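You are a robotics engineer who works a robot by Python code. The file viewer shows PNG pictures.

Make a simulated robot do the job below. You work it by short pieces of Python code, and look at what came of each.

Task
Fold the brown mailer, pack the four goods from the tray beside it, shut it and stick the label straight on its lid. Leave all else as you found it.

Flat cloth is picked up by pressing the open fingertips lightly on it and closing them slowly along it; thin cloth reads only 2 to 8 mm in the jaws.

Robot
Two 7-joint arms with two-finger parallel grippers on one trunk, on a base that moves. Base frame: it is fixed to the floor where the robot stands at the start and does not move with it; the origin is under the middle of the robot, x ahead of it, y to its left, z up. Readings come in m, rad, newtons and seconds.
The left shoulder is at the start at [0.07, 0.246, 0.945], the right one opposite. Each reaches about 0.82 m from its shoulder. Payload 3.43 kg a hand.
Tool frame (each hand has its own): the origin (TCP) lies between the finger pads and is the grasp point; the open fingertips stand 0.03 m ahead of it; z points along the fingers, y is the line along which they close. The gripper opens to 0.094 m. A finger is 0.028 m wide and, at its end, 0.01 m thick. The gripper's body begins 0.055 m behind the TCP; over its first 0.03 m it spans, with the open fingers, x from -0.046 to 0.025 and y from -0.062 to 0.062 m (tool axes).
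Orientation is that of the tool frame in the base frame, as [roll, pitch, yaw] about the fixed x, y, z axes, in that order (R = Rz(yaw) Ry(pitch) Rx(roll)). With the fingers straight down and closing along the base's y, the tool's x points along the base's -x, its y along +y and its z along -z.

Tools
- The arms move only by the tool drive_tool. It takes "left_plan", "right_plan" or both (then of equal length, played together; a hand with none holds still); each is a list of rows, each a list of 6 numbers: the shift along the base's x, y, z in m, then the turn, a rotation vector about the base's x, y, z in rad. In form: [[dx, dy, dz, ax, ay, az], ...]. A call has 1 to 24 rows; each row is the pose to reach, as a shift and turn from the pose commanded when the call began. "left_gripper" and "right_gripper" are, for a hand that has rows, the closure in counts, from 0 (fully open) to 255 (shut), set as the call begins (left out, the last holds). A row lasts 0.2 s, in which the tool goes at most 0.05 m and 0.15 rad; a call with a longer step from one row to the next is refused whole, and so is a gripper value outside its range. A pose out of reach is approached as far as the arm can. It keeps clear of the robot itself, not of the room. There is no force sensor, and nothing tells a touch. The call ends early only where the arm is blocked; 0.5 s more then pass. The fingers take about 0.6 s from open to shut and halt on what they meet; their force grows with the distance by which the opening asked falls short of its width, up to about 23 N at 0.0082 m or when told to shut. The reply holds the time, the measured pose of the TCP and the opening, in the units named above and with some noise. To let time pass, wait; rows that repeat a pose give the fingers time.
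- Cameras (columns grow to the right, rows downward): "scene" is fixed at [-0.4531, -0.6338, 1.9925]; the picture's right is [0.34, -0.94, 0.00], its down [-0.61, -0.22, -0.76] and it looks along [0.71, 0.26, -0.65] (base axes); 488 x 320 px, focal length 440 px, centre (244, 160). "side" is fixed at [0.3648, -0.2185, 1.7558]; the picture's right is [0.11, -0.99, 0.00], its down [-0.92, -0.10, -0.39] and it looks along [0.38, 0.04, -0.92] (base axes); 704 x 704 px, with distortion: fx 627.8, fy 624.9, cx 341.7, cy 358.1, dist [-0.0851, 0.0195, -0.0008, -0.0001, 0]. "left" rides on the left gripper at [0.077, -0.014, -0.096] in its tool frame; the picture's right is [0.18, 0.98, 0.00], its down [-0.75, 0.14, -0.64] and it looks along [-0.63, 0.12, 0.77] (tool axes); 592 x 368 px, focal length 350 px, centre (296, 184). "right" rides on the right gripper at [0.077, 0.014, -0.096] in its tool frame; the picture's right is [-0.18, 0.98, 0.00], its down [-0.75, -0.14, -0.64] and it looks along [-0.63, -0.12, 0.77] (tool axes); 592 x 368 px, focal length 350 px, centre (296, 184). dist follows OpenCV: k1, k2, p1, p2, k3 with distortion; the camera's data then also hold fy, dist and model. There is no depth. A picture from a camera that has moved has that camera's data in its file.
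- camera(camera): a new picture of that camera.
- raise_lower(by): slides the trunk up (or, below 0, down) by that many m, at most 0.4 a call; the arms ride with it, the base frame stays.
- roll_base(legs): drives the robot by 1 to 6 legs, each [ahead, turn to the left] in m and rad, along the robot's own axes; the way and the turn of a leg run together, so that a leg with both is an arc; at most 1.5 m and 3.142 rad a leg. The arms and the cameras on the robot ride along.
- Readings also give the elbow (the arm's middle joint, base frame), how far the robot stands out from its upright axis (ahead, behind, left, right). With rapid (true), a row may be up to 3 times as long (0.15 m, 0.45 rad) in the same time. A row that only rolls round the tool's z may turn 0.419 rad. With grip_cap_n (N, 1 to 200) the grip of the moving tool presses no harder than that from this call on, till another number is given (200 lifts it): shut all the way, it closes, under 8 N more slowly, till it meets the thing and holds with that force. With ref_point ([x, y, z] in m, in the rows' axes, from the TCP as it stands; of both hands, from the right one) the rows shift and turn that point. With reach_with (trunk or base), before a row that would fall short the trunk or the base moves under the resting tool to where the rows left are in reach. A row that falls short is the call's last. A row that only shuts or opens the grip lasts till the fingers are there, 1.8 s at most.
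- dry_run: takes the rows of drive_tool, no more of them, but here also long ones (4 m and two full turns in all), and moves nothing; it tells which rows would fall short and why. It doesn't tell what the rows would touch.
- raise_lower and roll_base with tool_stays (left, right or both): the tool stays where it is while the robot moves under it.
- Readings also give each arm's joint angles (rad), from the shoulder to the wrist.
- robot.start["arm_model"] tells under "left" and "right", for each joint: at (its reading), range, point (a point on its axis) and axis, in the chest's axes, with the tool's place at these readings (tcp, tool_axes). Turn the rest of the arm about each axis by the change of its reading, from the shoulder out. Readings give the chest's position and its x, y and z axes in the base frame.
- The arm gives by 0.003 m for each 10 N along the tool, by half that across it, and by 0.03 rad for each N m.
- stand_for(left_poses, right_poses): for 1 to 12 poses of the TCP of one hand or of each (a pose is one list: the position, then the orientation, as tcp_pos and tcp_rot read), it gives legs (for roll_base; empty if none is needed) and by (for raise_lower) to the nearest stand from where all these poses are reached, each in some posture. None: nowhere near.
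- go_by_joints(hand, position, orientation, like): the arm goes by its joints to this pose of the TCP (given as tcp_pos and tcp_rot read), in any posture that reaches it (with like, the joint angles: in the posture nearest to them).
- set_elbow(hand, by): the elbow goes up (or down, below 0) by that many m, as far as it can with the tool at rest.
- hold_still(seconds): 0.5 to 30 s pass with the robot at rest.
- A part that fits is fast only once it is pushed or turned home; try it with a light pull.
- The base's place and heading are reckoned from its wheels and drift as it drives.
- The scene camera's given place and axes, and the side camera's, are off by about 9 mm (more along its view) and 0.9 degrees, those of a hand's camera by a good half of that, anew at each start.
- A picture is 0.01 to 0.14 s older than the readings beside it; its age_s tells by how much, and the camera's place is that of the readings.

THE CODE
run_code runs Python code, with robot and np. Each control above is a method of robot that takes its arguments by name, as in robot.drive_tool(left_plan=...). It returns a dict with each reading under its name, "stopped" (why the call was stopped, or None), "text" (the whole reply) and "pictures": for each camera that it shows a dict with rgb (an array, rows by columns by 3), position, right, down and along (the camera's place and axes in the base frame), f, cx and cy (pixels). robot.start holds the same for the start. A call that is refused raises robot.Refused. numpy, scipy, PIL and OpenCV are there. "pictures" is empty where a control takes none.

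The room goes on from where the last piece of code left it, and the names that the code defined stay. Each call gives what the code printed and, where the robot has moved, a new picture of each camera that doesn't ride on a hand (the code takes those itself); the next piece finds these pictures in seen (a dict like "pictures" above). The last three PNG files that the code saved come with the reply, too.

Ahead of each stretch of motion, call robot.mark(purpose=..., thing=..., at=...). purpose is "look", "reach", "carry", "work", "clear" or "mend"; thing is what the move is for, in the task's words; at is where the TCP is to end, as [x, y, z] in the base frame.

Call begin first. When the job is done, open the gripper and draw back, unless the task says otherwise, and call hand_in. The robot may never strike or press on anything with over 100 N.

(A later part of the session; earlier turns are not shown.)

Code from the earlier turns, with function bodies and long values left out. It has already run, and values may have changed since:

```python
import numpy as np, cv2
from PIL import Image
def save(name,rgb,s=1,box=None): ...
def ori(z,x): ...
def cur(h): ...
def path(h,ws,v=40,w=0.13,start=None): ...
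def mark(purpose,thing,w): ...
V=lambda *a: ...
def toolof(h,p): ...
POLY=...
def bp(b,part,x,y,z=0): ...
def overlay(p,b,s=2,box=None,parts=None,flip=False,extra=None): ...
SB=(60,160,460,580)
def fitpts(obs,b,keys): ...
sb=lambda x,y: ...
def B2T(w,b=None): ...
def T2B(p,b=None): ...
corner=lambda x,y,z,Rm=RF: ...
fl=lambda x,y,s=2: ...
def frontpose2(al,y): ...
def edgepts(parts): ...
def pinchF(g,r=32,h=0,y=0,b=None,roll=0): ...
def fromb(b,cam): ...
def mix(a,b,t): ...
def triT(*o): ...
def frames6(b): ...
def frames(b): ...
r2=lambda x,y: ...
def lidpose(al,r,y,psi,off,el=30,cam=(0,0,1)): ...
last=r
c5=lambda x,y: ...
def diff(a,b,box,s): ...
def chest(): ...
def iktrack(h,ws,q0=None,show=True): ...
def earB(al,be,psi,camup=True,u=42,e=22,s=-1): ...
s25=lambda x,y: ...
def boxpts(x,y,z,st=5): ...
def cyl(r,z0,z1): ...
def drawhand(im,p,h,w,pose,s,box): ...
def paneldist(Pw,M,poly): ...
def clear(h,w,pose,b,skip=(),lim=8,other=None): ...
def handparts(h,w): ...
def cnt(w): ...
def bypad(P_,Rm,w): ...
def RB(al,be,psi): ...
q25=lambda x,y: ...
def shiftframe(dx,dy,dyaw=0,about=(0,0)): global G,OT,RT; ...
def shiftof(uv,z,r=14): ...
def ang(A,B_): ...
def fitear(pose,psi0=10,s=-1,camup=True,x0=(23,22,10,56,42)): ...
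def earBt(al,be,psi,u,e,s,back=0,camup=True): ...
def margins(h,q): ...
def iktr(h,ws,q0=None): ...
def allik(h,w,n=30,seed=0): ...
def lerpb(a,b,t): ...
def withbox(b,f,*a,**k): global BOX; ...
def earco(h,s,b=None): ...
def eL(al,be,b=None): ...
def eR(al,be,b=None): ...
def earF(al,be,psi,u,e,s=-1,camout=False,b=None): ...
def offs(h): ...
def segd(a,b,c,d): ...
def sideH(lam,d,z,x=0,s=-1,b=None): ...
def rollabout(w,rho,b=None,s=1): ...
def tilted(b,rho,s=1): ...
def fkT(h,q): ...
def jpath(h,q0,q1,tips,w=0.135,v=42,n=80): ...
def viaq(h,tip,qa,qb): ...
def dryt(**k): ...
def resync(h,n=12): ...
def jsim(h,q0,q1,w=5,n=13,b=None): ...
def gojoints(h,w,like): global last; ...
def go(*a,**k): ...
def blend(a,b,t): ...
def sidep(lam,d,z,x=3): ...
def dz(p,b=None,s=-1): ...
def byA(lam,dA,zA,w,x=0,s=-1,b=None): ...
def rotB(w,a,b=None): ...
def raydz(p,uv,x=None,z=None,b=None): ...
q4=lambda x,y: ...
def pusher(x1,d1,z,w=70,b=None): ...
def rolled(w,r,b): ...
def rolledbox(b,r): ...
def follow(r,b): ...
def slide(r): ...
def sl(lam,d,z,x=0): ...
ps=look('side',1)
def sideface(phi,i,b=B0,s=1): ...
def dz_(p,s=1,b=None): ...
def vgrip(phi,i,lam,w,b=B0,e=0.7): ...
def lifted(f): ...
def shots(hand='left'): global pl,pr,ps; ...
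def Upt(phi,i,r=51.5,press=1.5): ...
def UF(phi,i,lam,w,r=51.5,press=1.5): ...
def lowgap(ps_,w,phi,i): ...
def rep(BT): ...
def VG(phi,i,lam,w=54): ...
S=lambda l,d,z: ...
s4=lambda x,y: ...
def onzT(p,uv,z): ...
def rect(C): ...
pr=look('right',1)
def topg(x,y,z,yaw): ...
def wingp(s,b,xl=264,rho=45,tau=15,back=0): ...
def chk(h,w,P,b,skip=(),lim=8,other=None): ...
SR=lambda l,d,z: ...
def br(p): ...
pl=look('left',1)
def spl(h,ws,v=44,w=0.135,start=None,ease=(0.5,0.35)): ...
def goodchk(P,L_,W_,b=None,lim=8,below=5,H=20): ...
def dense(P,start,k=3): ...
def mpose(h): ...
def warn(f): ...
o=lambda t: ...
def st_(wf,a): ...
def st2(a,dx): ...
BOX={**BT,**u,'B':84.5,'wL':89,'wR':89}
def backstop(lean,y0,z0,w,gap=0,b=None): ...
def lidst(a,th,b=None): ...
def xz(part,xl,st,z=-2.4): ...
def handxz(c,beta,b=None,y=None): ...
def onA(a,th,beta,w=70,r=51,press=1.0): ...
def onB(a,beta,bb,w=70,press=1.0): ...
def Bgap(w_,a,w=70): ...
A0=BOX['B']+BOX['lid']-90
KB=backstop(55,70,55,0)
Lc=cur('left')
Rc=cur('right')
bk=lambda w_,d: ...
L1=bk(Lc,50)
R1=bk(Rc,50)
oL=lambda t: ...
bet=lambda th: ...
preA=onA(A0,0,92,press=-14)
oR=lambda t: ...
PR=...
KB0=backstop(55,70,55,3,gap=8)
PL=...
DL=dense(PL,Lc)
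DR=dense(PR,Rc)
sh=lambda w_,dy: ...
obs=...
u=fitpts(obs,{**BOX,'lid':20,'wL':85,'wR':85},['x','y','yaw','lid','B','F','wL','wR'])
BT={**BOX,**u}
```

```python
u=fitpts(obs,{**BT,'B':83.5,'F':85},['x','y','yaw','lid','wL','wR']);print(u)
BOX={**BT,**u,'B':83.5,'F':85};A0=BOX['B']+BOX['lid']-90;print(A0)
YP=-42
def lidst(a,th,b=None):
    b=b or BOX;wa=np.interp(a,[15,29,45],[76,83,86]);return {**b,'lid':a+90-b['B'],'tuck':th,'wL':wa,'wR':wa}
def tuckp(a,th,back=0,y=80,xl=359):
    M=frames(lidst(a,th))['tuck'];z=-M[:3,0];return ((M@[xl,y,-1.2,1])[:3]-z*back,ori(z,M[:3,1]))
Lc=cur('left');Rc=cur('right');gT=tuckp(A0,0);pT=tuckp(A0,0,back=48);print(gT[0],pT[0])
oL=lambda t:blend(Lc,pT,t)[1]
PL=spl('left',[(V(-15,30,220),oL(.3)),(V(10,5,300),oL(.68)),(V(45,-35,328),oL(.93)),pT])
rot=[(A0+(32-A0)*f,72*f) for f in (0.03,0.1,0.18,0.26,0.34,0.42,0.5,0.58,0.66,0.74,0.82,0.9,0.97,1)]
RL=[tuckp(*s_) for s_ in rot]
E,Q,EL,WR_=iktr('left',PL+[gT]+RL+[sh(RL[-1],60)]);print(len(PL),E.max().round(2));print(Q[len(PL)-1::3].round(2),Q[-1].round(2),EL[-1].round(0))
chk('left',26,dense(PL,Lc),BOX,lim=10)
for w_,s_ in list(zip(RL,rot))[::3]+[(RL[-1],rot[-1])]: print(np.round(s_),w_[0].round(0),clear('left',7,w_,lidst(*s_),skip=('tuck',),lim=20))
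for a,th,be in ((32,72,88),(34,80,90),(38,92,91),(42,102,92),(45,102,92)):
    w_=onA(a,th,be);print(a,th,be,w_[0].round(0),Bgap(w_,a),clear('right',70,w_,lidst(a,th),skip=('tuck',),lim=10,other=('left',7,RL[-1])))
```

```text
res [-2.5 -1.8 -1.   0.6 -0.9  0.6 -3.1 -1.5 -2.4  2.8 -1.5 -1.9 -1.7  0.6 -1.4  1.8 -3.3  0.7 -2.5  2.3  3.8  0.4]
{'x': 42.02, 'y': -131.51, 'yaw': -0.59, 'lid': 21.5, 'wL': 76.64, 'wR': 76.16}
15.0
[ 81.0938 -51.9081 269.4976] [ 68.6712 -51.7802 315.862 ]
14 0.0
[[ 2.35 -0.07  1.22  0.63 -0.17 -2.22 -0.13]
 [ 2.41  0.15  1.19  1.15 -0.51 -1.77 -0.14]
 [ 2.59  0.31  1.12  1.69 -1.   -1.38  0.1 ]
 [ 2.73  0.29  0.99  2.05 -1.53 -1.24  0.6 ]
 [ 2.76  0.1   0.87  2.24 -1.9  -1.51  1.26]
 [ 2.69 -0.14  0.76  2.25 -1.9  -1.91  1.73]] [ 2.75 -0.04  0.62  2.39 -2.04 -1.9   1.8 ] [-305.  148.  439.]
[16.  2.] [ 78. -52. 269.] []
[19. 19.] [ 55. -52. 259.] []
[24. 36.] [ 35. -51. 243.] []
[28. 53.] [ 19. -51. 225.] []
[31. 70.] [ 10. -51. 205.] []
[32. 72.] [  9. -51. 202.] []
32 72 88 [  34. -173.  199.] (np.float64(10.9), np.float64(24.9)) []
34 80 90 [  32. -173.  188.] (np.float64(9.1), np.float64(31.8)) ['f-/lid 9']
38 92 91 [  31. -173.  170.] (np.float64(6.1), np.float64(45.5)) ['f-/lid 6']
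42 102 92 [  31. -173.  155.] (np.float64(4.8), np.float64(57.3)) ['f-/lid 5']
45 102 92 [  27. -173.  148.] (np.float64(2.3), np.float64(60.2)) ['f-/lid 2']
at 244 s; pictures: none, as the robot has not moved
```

```python
hov=onA(32,72,88,press=-16);Wt=(hov[0]+V(0,-135,8),hov[1]);oR=lambda t:blend(Rc,Wt,t)[1]
PR=spl('right',[(V(-25,-290,205),oR(.4)),(V(10,-308,220),oR(.8)),Wt])
print(len(PR),Wt[0]);w_=warn(lambda:chk('right',70,dense(PR,Rc),BOX,lim=12))
E,Q,EL,_=iktr('right',PR);print(E.max(),Q[-1].round(2))
t=dryt(left=PL+[PL[-1]]*(len(PR)-len(PL)),right=PR+[PR[-1]]*(len(PL)-len(PR)));print(t)
if not w_ and 'every row' in t:
    mark('reach','tuck flap of the lid',gT)
    go(left=PL,right=PR,lg=cnt(28),rg=cnt(70))
    shots('both');Image.fromarray(np.concatenate([overlay(pl,BOX,2),overlay(pr,BOX,2)],0)).save('b.png')
```

```text
14 [  29.7841 -308.3862  223.1363]
0.00025688548663076974 [ 2.35  0.61  1.12  1.26 -0.12 -2.32 -0.13]
every row is in reach
left tip [ 65.9 -52.7 315.3] off [-2.8 -0.9 -0.6] rot off [ 0.2 -0.1 -0.4] w 0.0282 q [2.342, -0.061, 1.265, 0.648, -0.206, -2.232, -0.108] elbow [-225.  132.  373.]
right tip [  28.1 -306.9  223.3] off [-1.7  1.5  0.1] rot off [-0.  -0.2 -0.1] w 0.0693 q [2.365, 0.614, 1.105, 1.265, -0.12, -2.306, -0.136] elbow [-246. -462.  348.]
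t 247.2
at 247 s; pictures: scene, side, a.png, b.png
```

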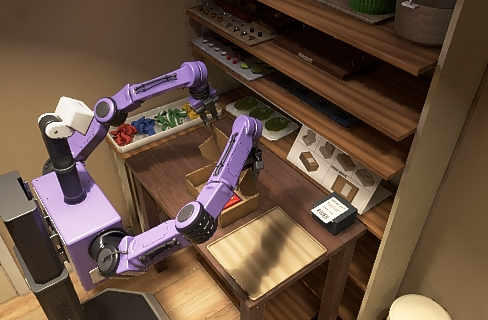

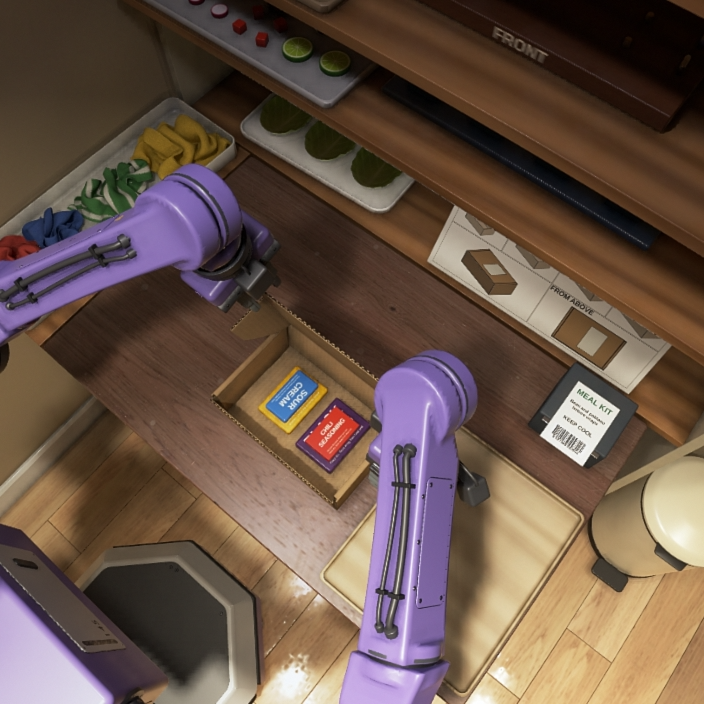

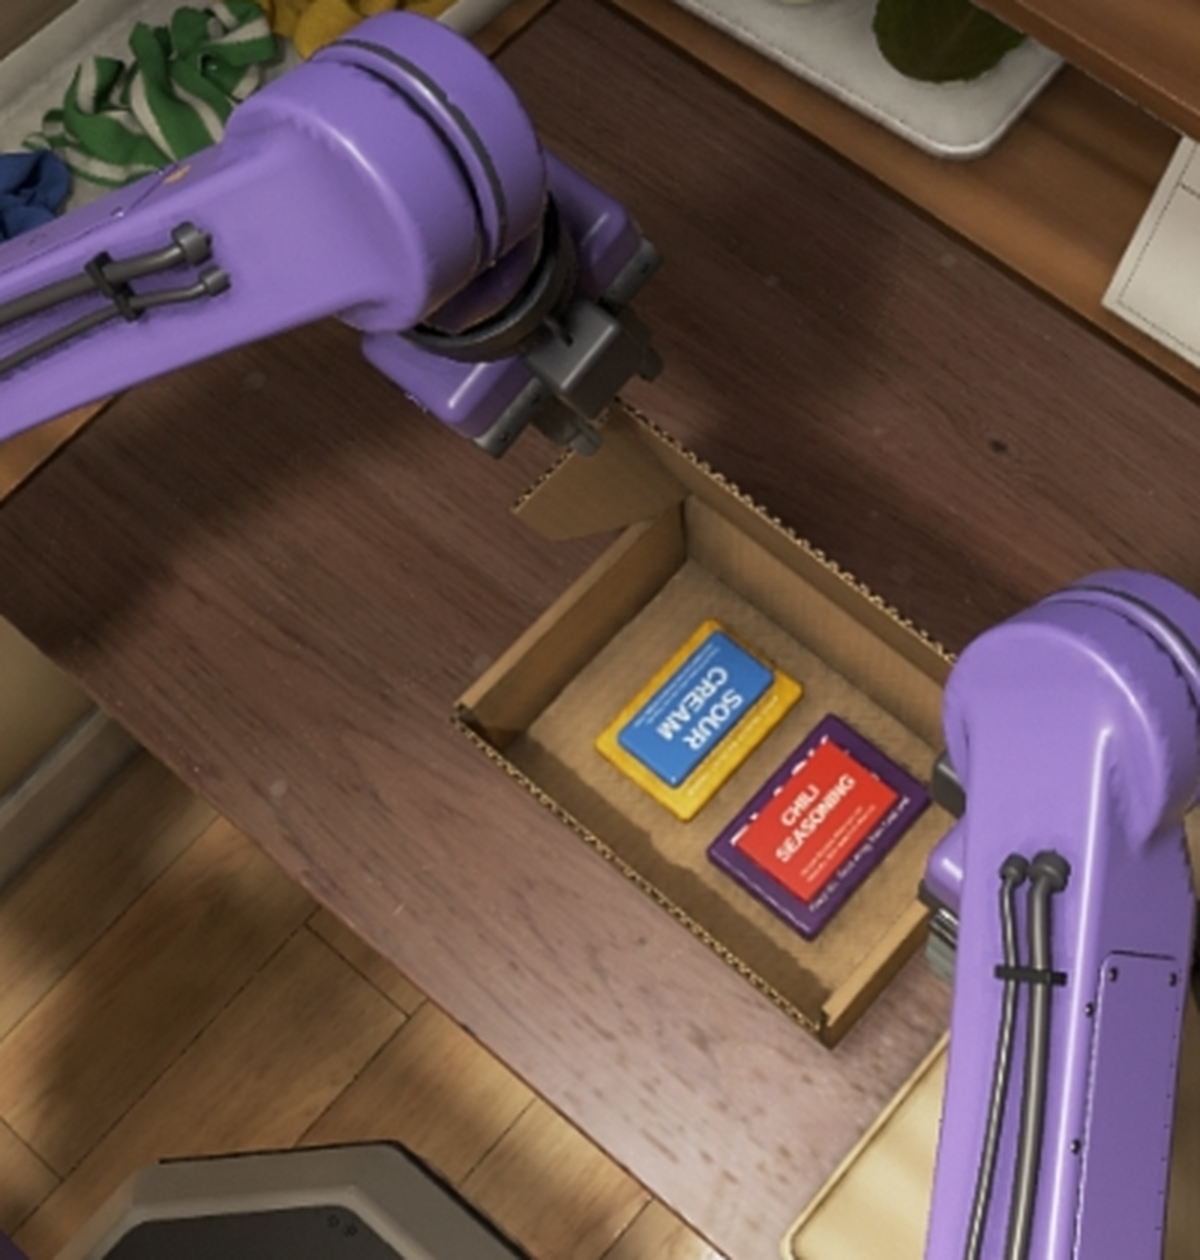

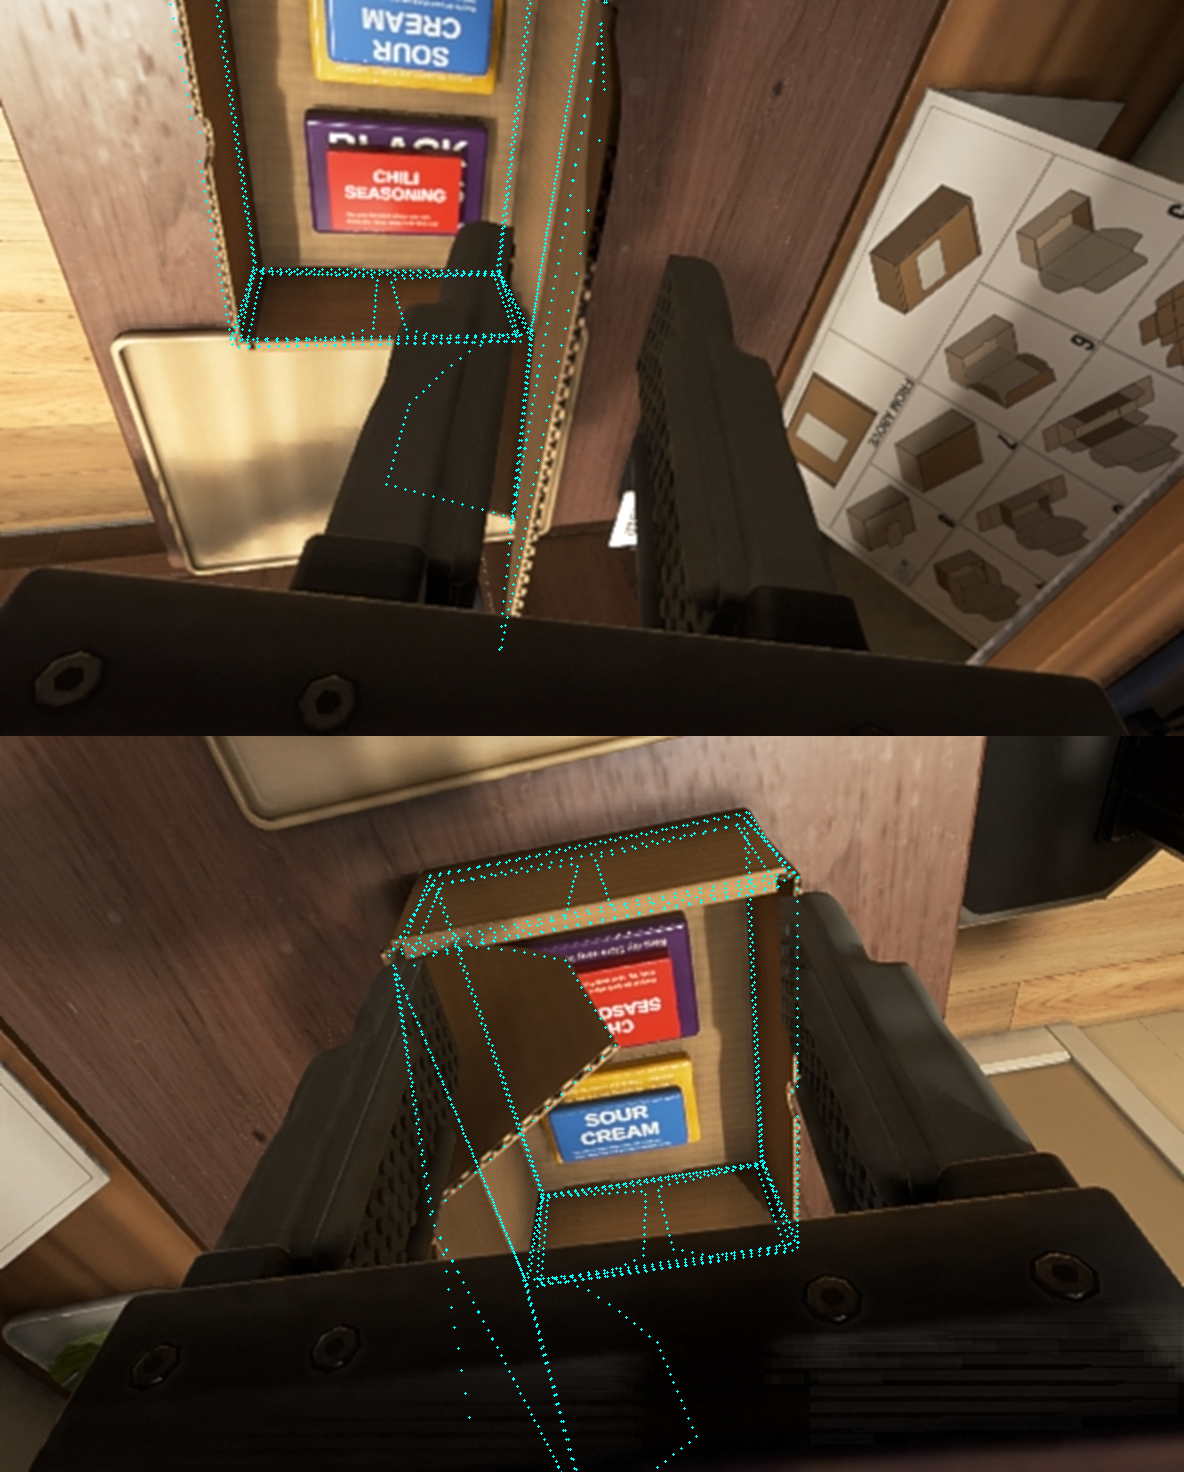

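```python
plCard=pl
gT2=(gT[0]+V(2,0,0),gT[1])
go(left=path('left',[gT2],v=25),quiet=True)
go(left=[gT2]*2,lg=255)
assert 0.004<last['left_width']<0.009
mark('work','tuck flap of the lid: fold',RL[-1])
go(left=RL[:8])
shots('both');Image.fromarray(overlay(ps,lidst(*rot[7]),3,SB)).save('a.png');Image.fromarray(overlay(pr,lidst(*rot[7]),2)).save('c.png')
```

```text
left tip [ 84.8 -56.1 269.8] off [ 1.7 -4.2  0.3] rot off [ 0.2 -0.3 -0.3] w 0.0065 q [2.293, -0.01, 1.23, 0.773, -0.319, -2.059, -0.166] elbow [-213.  146.  363.]
right tip [  28.5 -307.2  223. ] off [-1.3  1.2 -0.2] rot off [-0.  -0.2 -0.2] w 0.0693 q [2.365, 0.614, 1.107, 1.265, -0.122, -2.306, -0.136] elbow [-246. -462.  348.]
t 249.0
left tip [ 25.3 -53.7 240.4] off [-3.7 -2.3  3. ] rot off [ 0.1 -0.7 -0.1] w 0.0066 q [2.642, 0.339, 1.077, 2.056, -1.55, -1.358, 0.623] elbow [-292.  249.  425.]
right tip [  28.3 -307.1  222.9] off [-1.4  1.3 -0.3] rot off [ 0.1 -0.2 -0.2] w 0.0693 q [2.344, 0.625, 1.14, 1.271, -0.133, -2.323, -0.113] elbow [-245. -461.  347.]
t 251.4
at 251 s; pictures: scene, side, b.png, a.png, c.png
```

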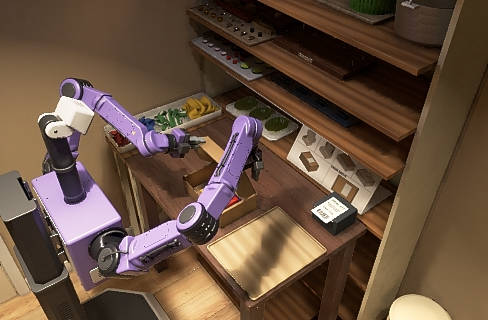

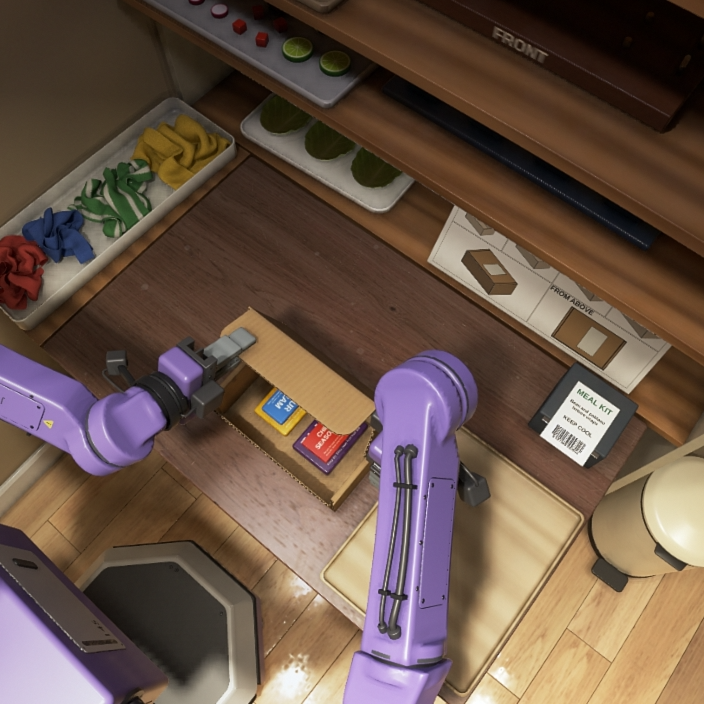

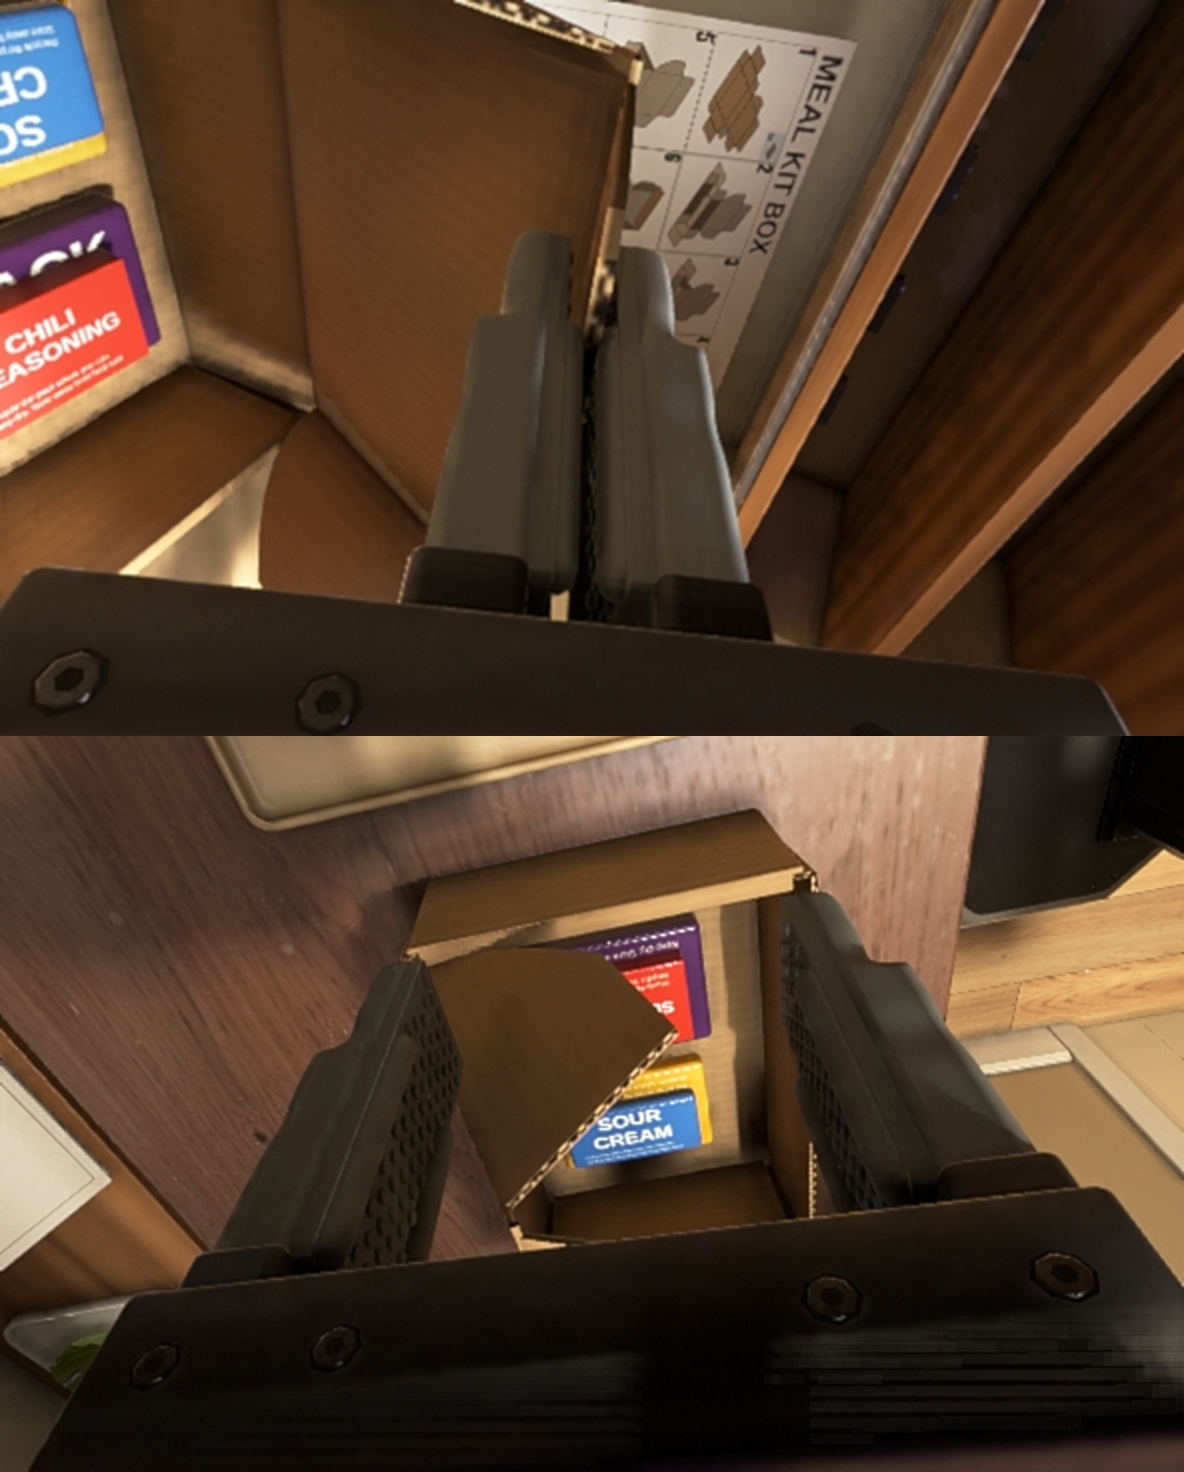

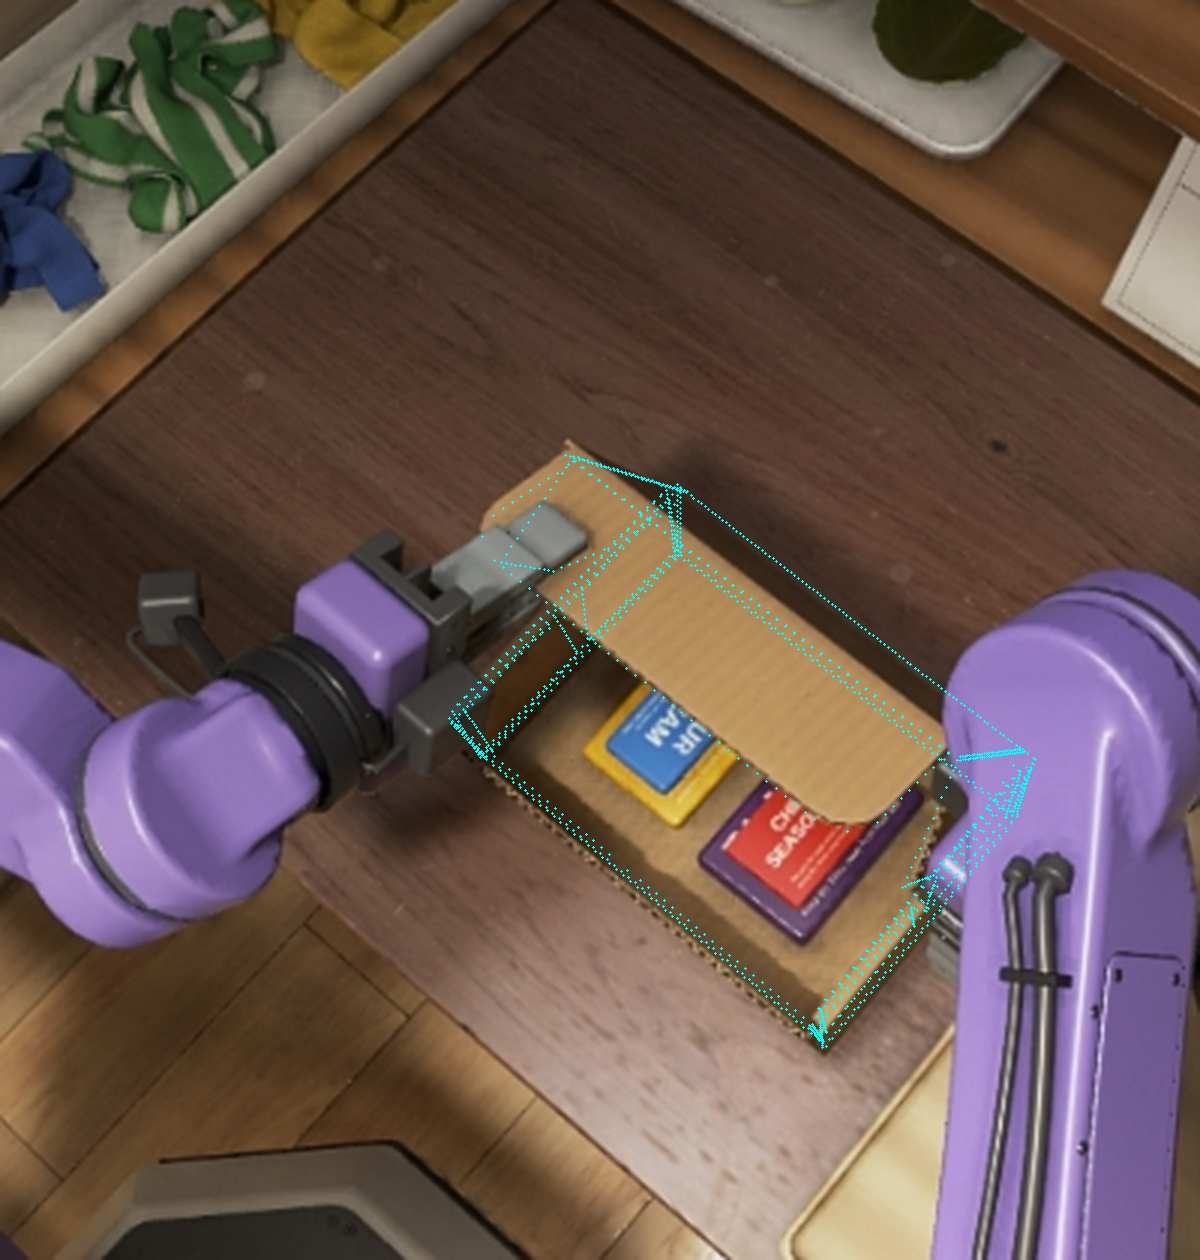

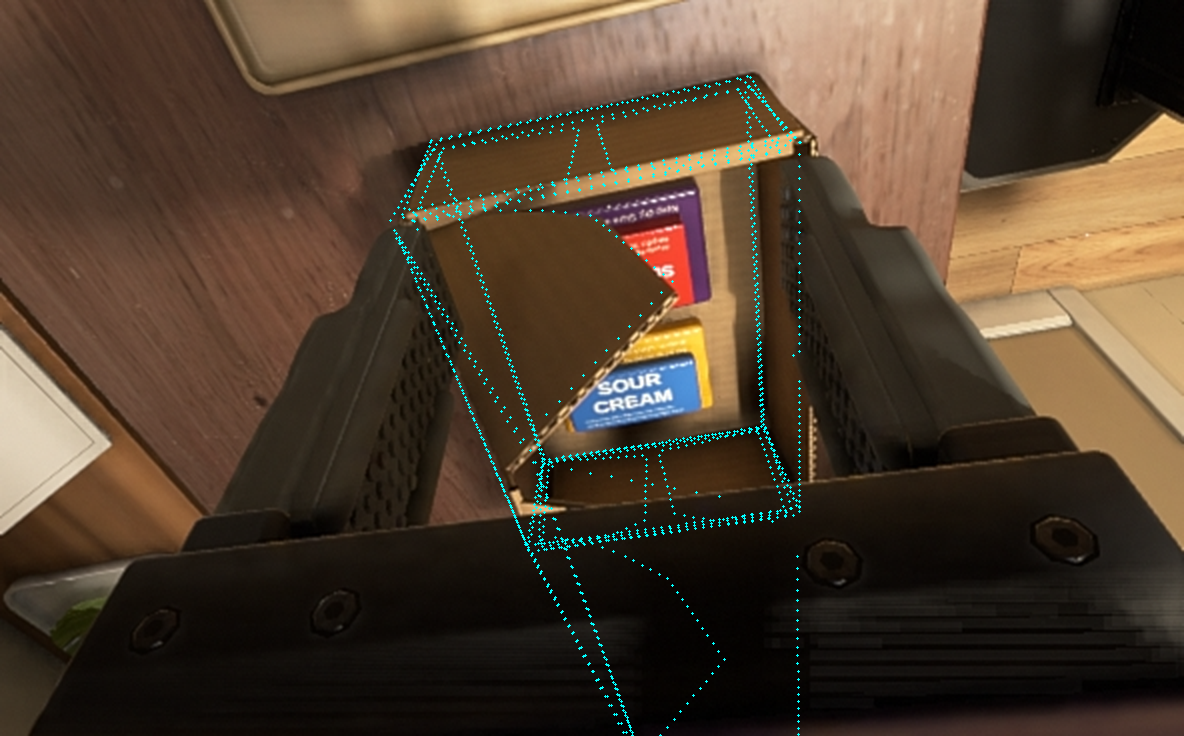

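```python
obs=[(pr,r2(756,72),'oR',(-83,-125.5,-2.4)),(pr,r2(812,132),'oR',(-83.5,-204.5,-2.4)),(pr,r2(428,143),'oR',(82,-125.5,-2.4)),(pr,r2(677,294),'wR',(288,-183,-2.4)),(pr,r2(598,217),'wR',(228,-183,-2.4)),(pr,r2(509,472),'wR',(313,-117,-2.4)),(pr,r2(768,427),'base',(-80,118.3)),
(pl,r2(315,408),'lid',(159.5,-115.5,0)),(pl,r2(189,364),'base',(80,-118.3)),(ps,sb(568,440),'lid',(319,115.5,-2.4)),(ps,sb(824,1052),'F',(-160,-122.5,-2.4))]
u=fitpts(obs,{**lidst(*rot[7]),'pitch':0,'z':0},['x','y','yaw','pitch','z','lid','B','wR']);print(u,rot[7])
BT={**lidst(*rot[7]),**u};print(bp(BT,'base',81,0),bp(BT,'base',-81,0),bp(BT,'lid',319,0),bp(lidst(*rot[7]),'lid',319,0))
```

```text
res [ 1.4 -1.5 -2.6 -0.9  2.2 -0.6 -0.3  0.   1.  -0.4 -0.4 -1.1  1.7 -1.5  1.4  1.   2.9 -0.8 -0.3 -0.7 -6.  -4.3]
{'x': 37.3, 'y': -133.13, 'yaw': 0.05, 'pitch': 1.5, 'z': 6.65, 'lid': 23.04, 'B': 85.8, 'wR': 78.01} (24.86, 41.76)
[ 118.2722 -133.0593    8.7703] [ -43.6722 -133.2007    4.5297] [  65.4357 -133.1054  235.1211] [  63.7623 -131.7339  221.0113]
at 251 s; pictures: none, as the robot has not moved
```

```python
dzp=lambda w_,d:(w_[0]+V(d[0],d[1],d[2]),w_[1])
go(left=[dzp(RL[8],(1.5,0,-2)),dzp(RL[9],(2.5,0,-3))])
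shots('both');Image.fromarray(overlay(ps,lidst(*rot[9]),3,SB)).save('a.png');Image.fromarray(overlay(pr,lidst(*rot[9]),2)).save('c.png')
```

```text
left tip [ 20.9 -50.6 226. ] off [-1.   0.7  4.5] rot off [ 0.2 -1.2  0.1] w 0.0067 q [2.656, 0.244, 0.977, 2.194, -1.838, -1.503, 1.026] elbow [-289.  223.  425.]
right tip [  28.  -307.3  223.2] off [-1.7  1.1  0. ] rot off [-0.  -0.2 -0.2] w 0.0693 q [2.346, 0.623, 1.14, 1.267, -0.129, -2.327, -0.112] elbow [-246. -460.  347.]
t 252.4
at 252 s; pictures: scene, side, b.png, a.png, c.png
```

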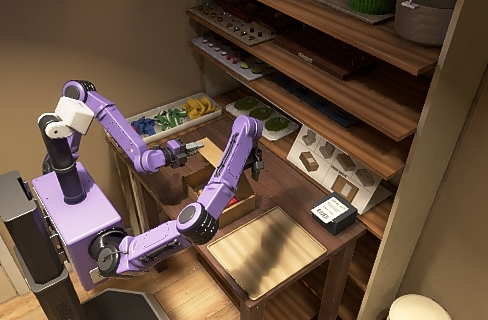

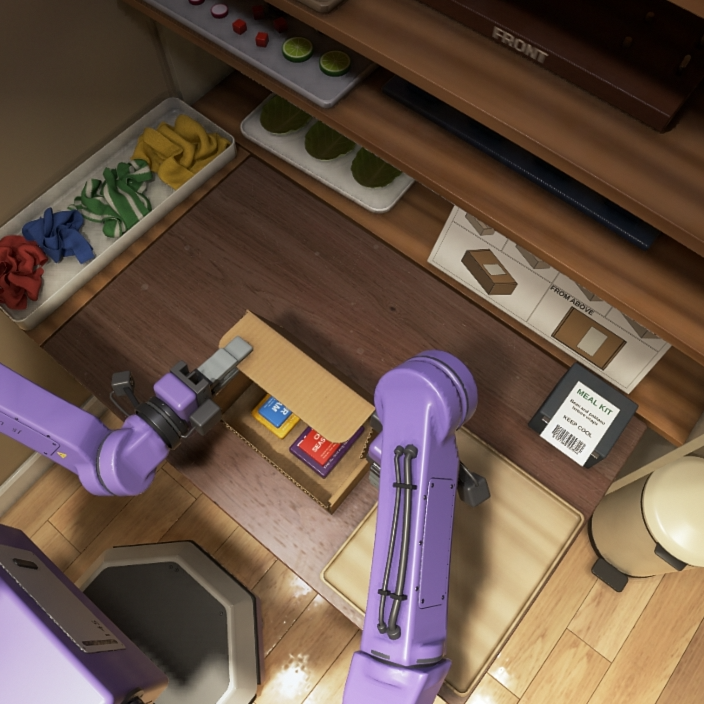

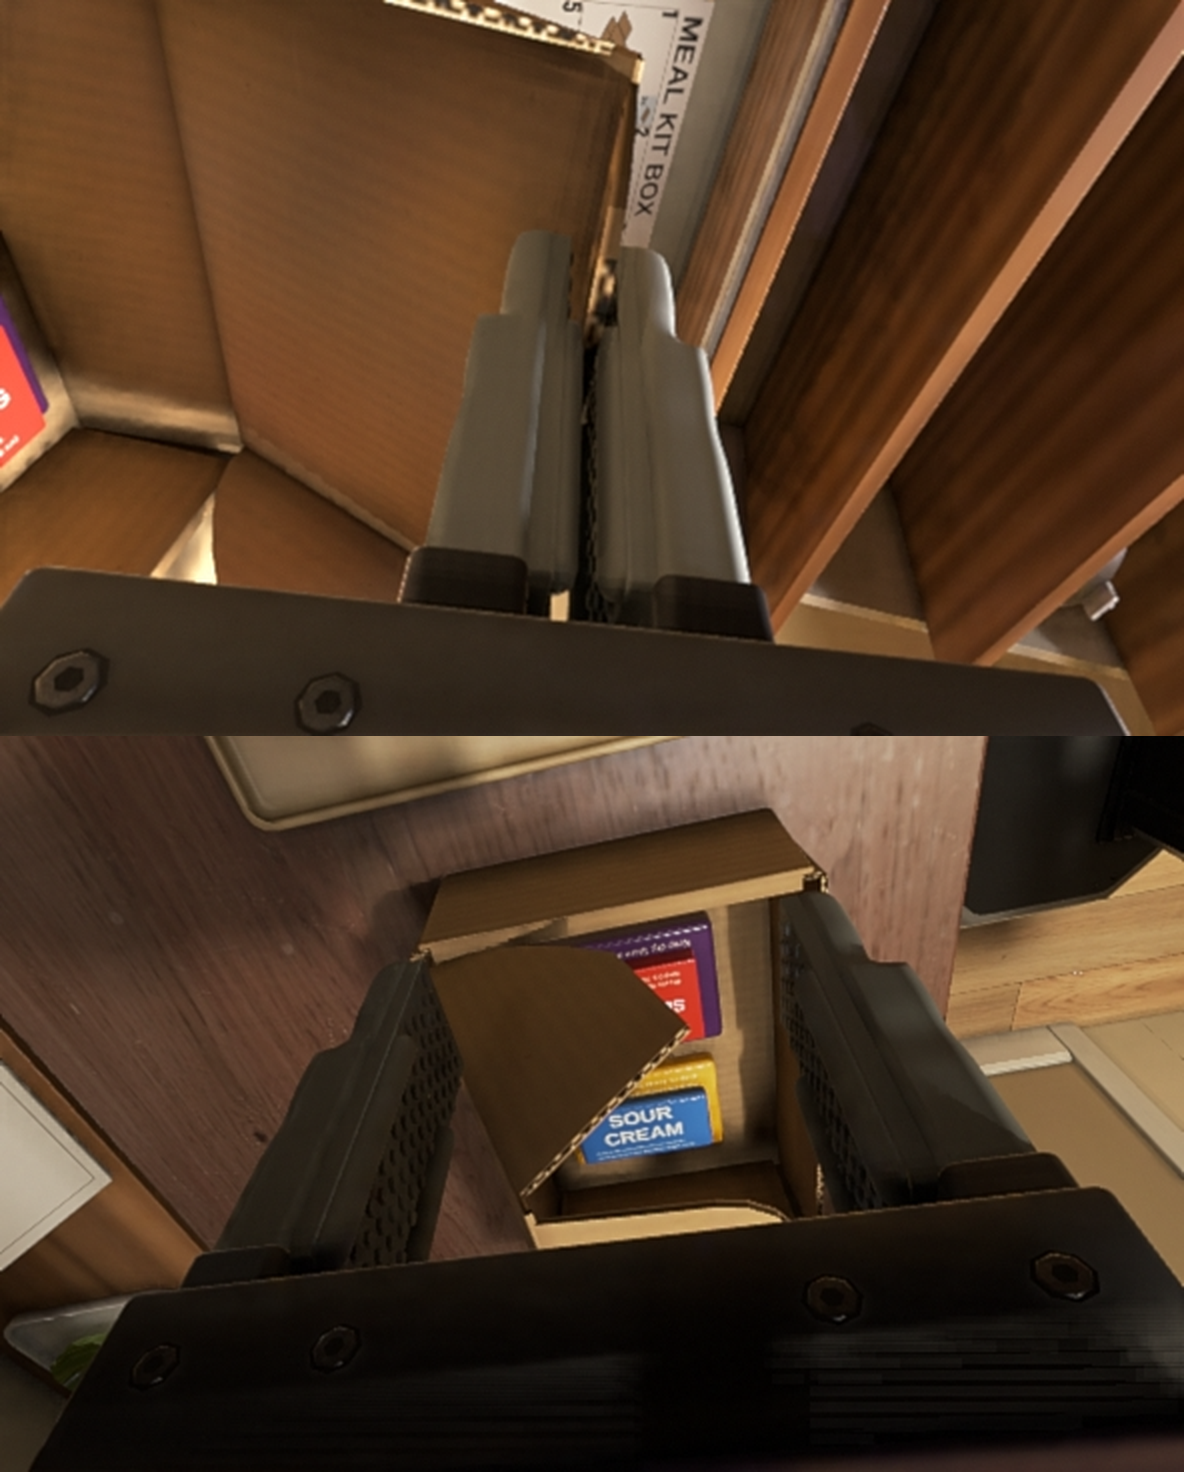

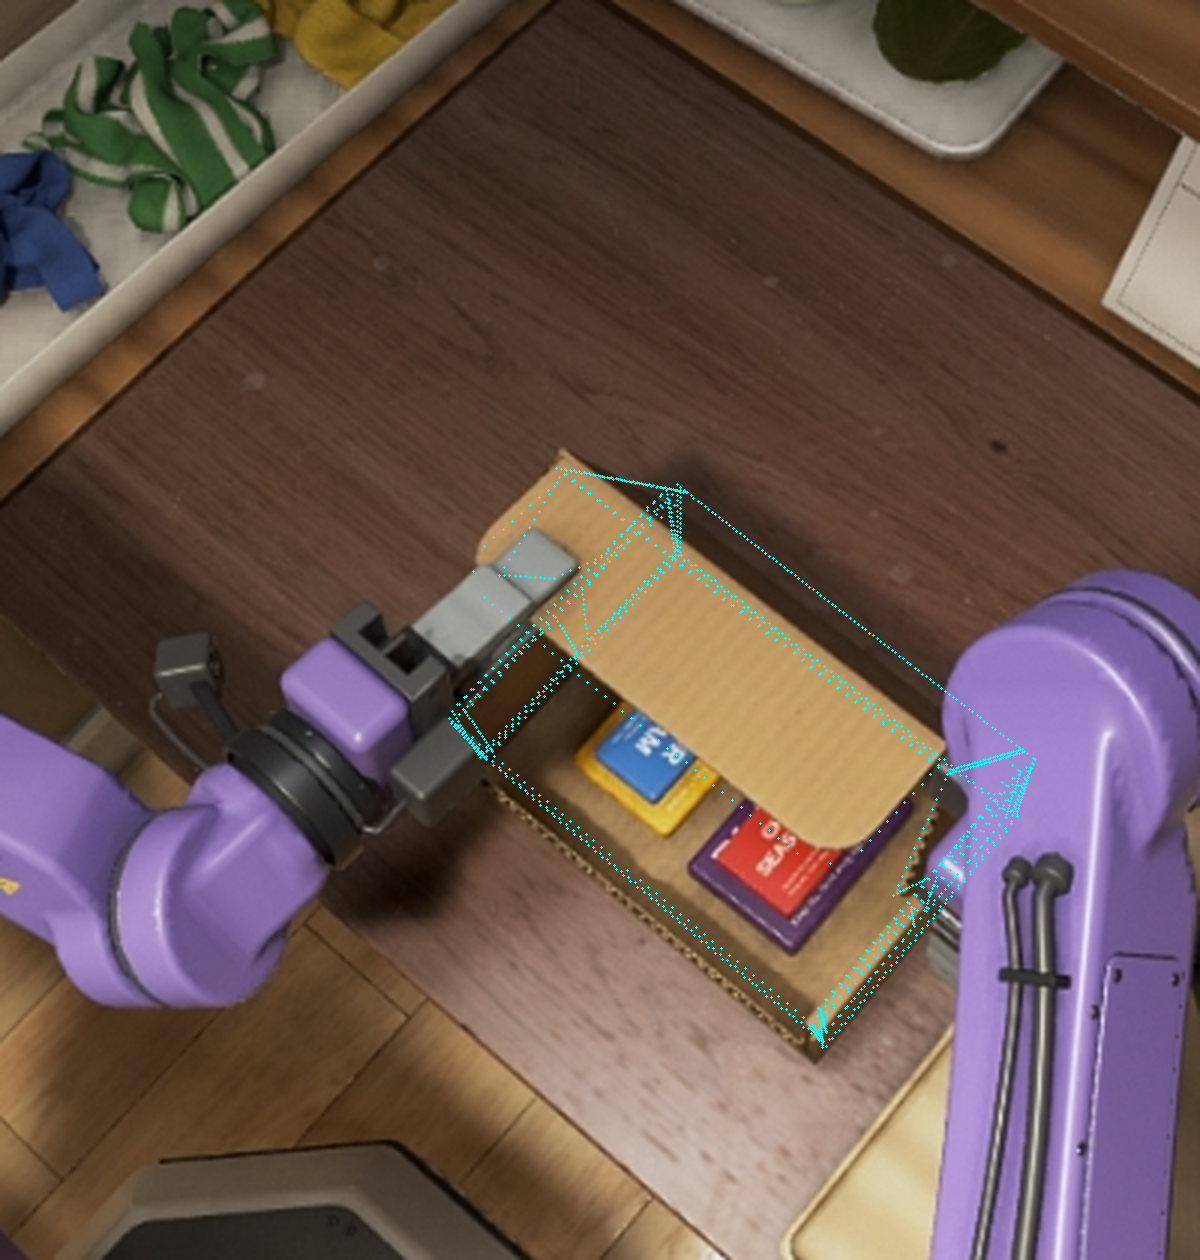

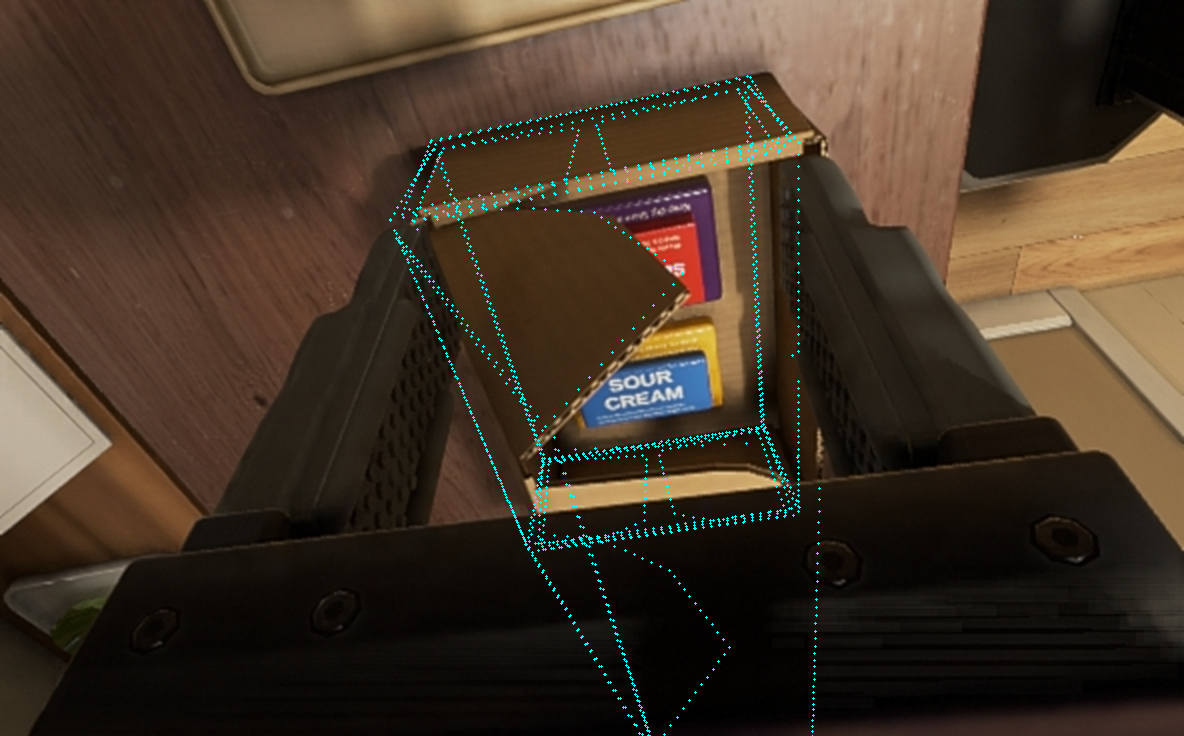

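```python
BOX['x']=37
st=[(29,57,-5),(31,61,-6),(33,65,-6),(35,68,-6),(36,70,-5)]
L=[dzp(tuckp(a,th),(0,0,d)) for a,th,d in st];print([w_[0].round(0).tolist() for w_ in L],cur('left')[0])
go(left=L)
shots('both');Image.fromarray(overlay(ps,lidst(36,70),3,SB)).save('a.png');Image.fromarray(overlay(pr,lidst(36,70),2)).save('c.png')
```

```text
[[10.0, -51.0, 214.0], [6.0, -51.0, 206.0], [1.0, -51.0, 199.0], [-3.0, -51.0, 192.0], [-4.0, -51.0, 190.0]] [ 21.893  -51.2727 221.5245]
left tip [ -1.1 -51.7 200.5] off [ 3.4 -0.7 10.7] rot off [ 0.4 -2.5  0.2] w 0.0098 q [2.576, -0.115, 0.778, 2.246, -1.854, -2.171, 1.826] elbow [-267.  122.  409.]
right tip [  27.4 -306.8  223.4] off [-2.4  1.5  0.2] rot off [-0.  -0.2 -0.2] w 0.0693 q [2.342, 0.627, 1.14, 1.272, -0.134, -2.323, -0.113] elbow [-246. -462.  348.]
t 254.1
at 254 s; pictures: scene, side, b.png, a.png, c.png
```

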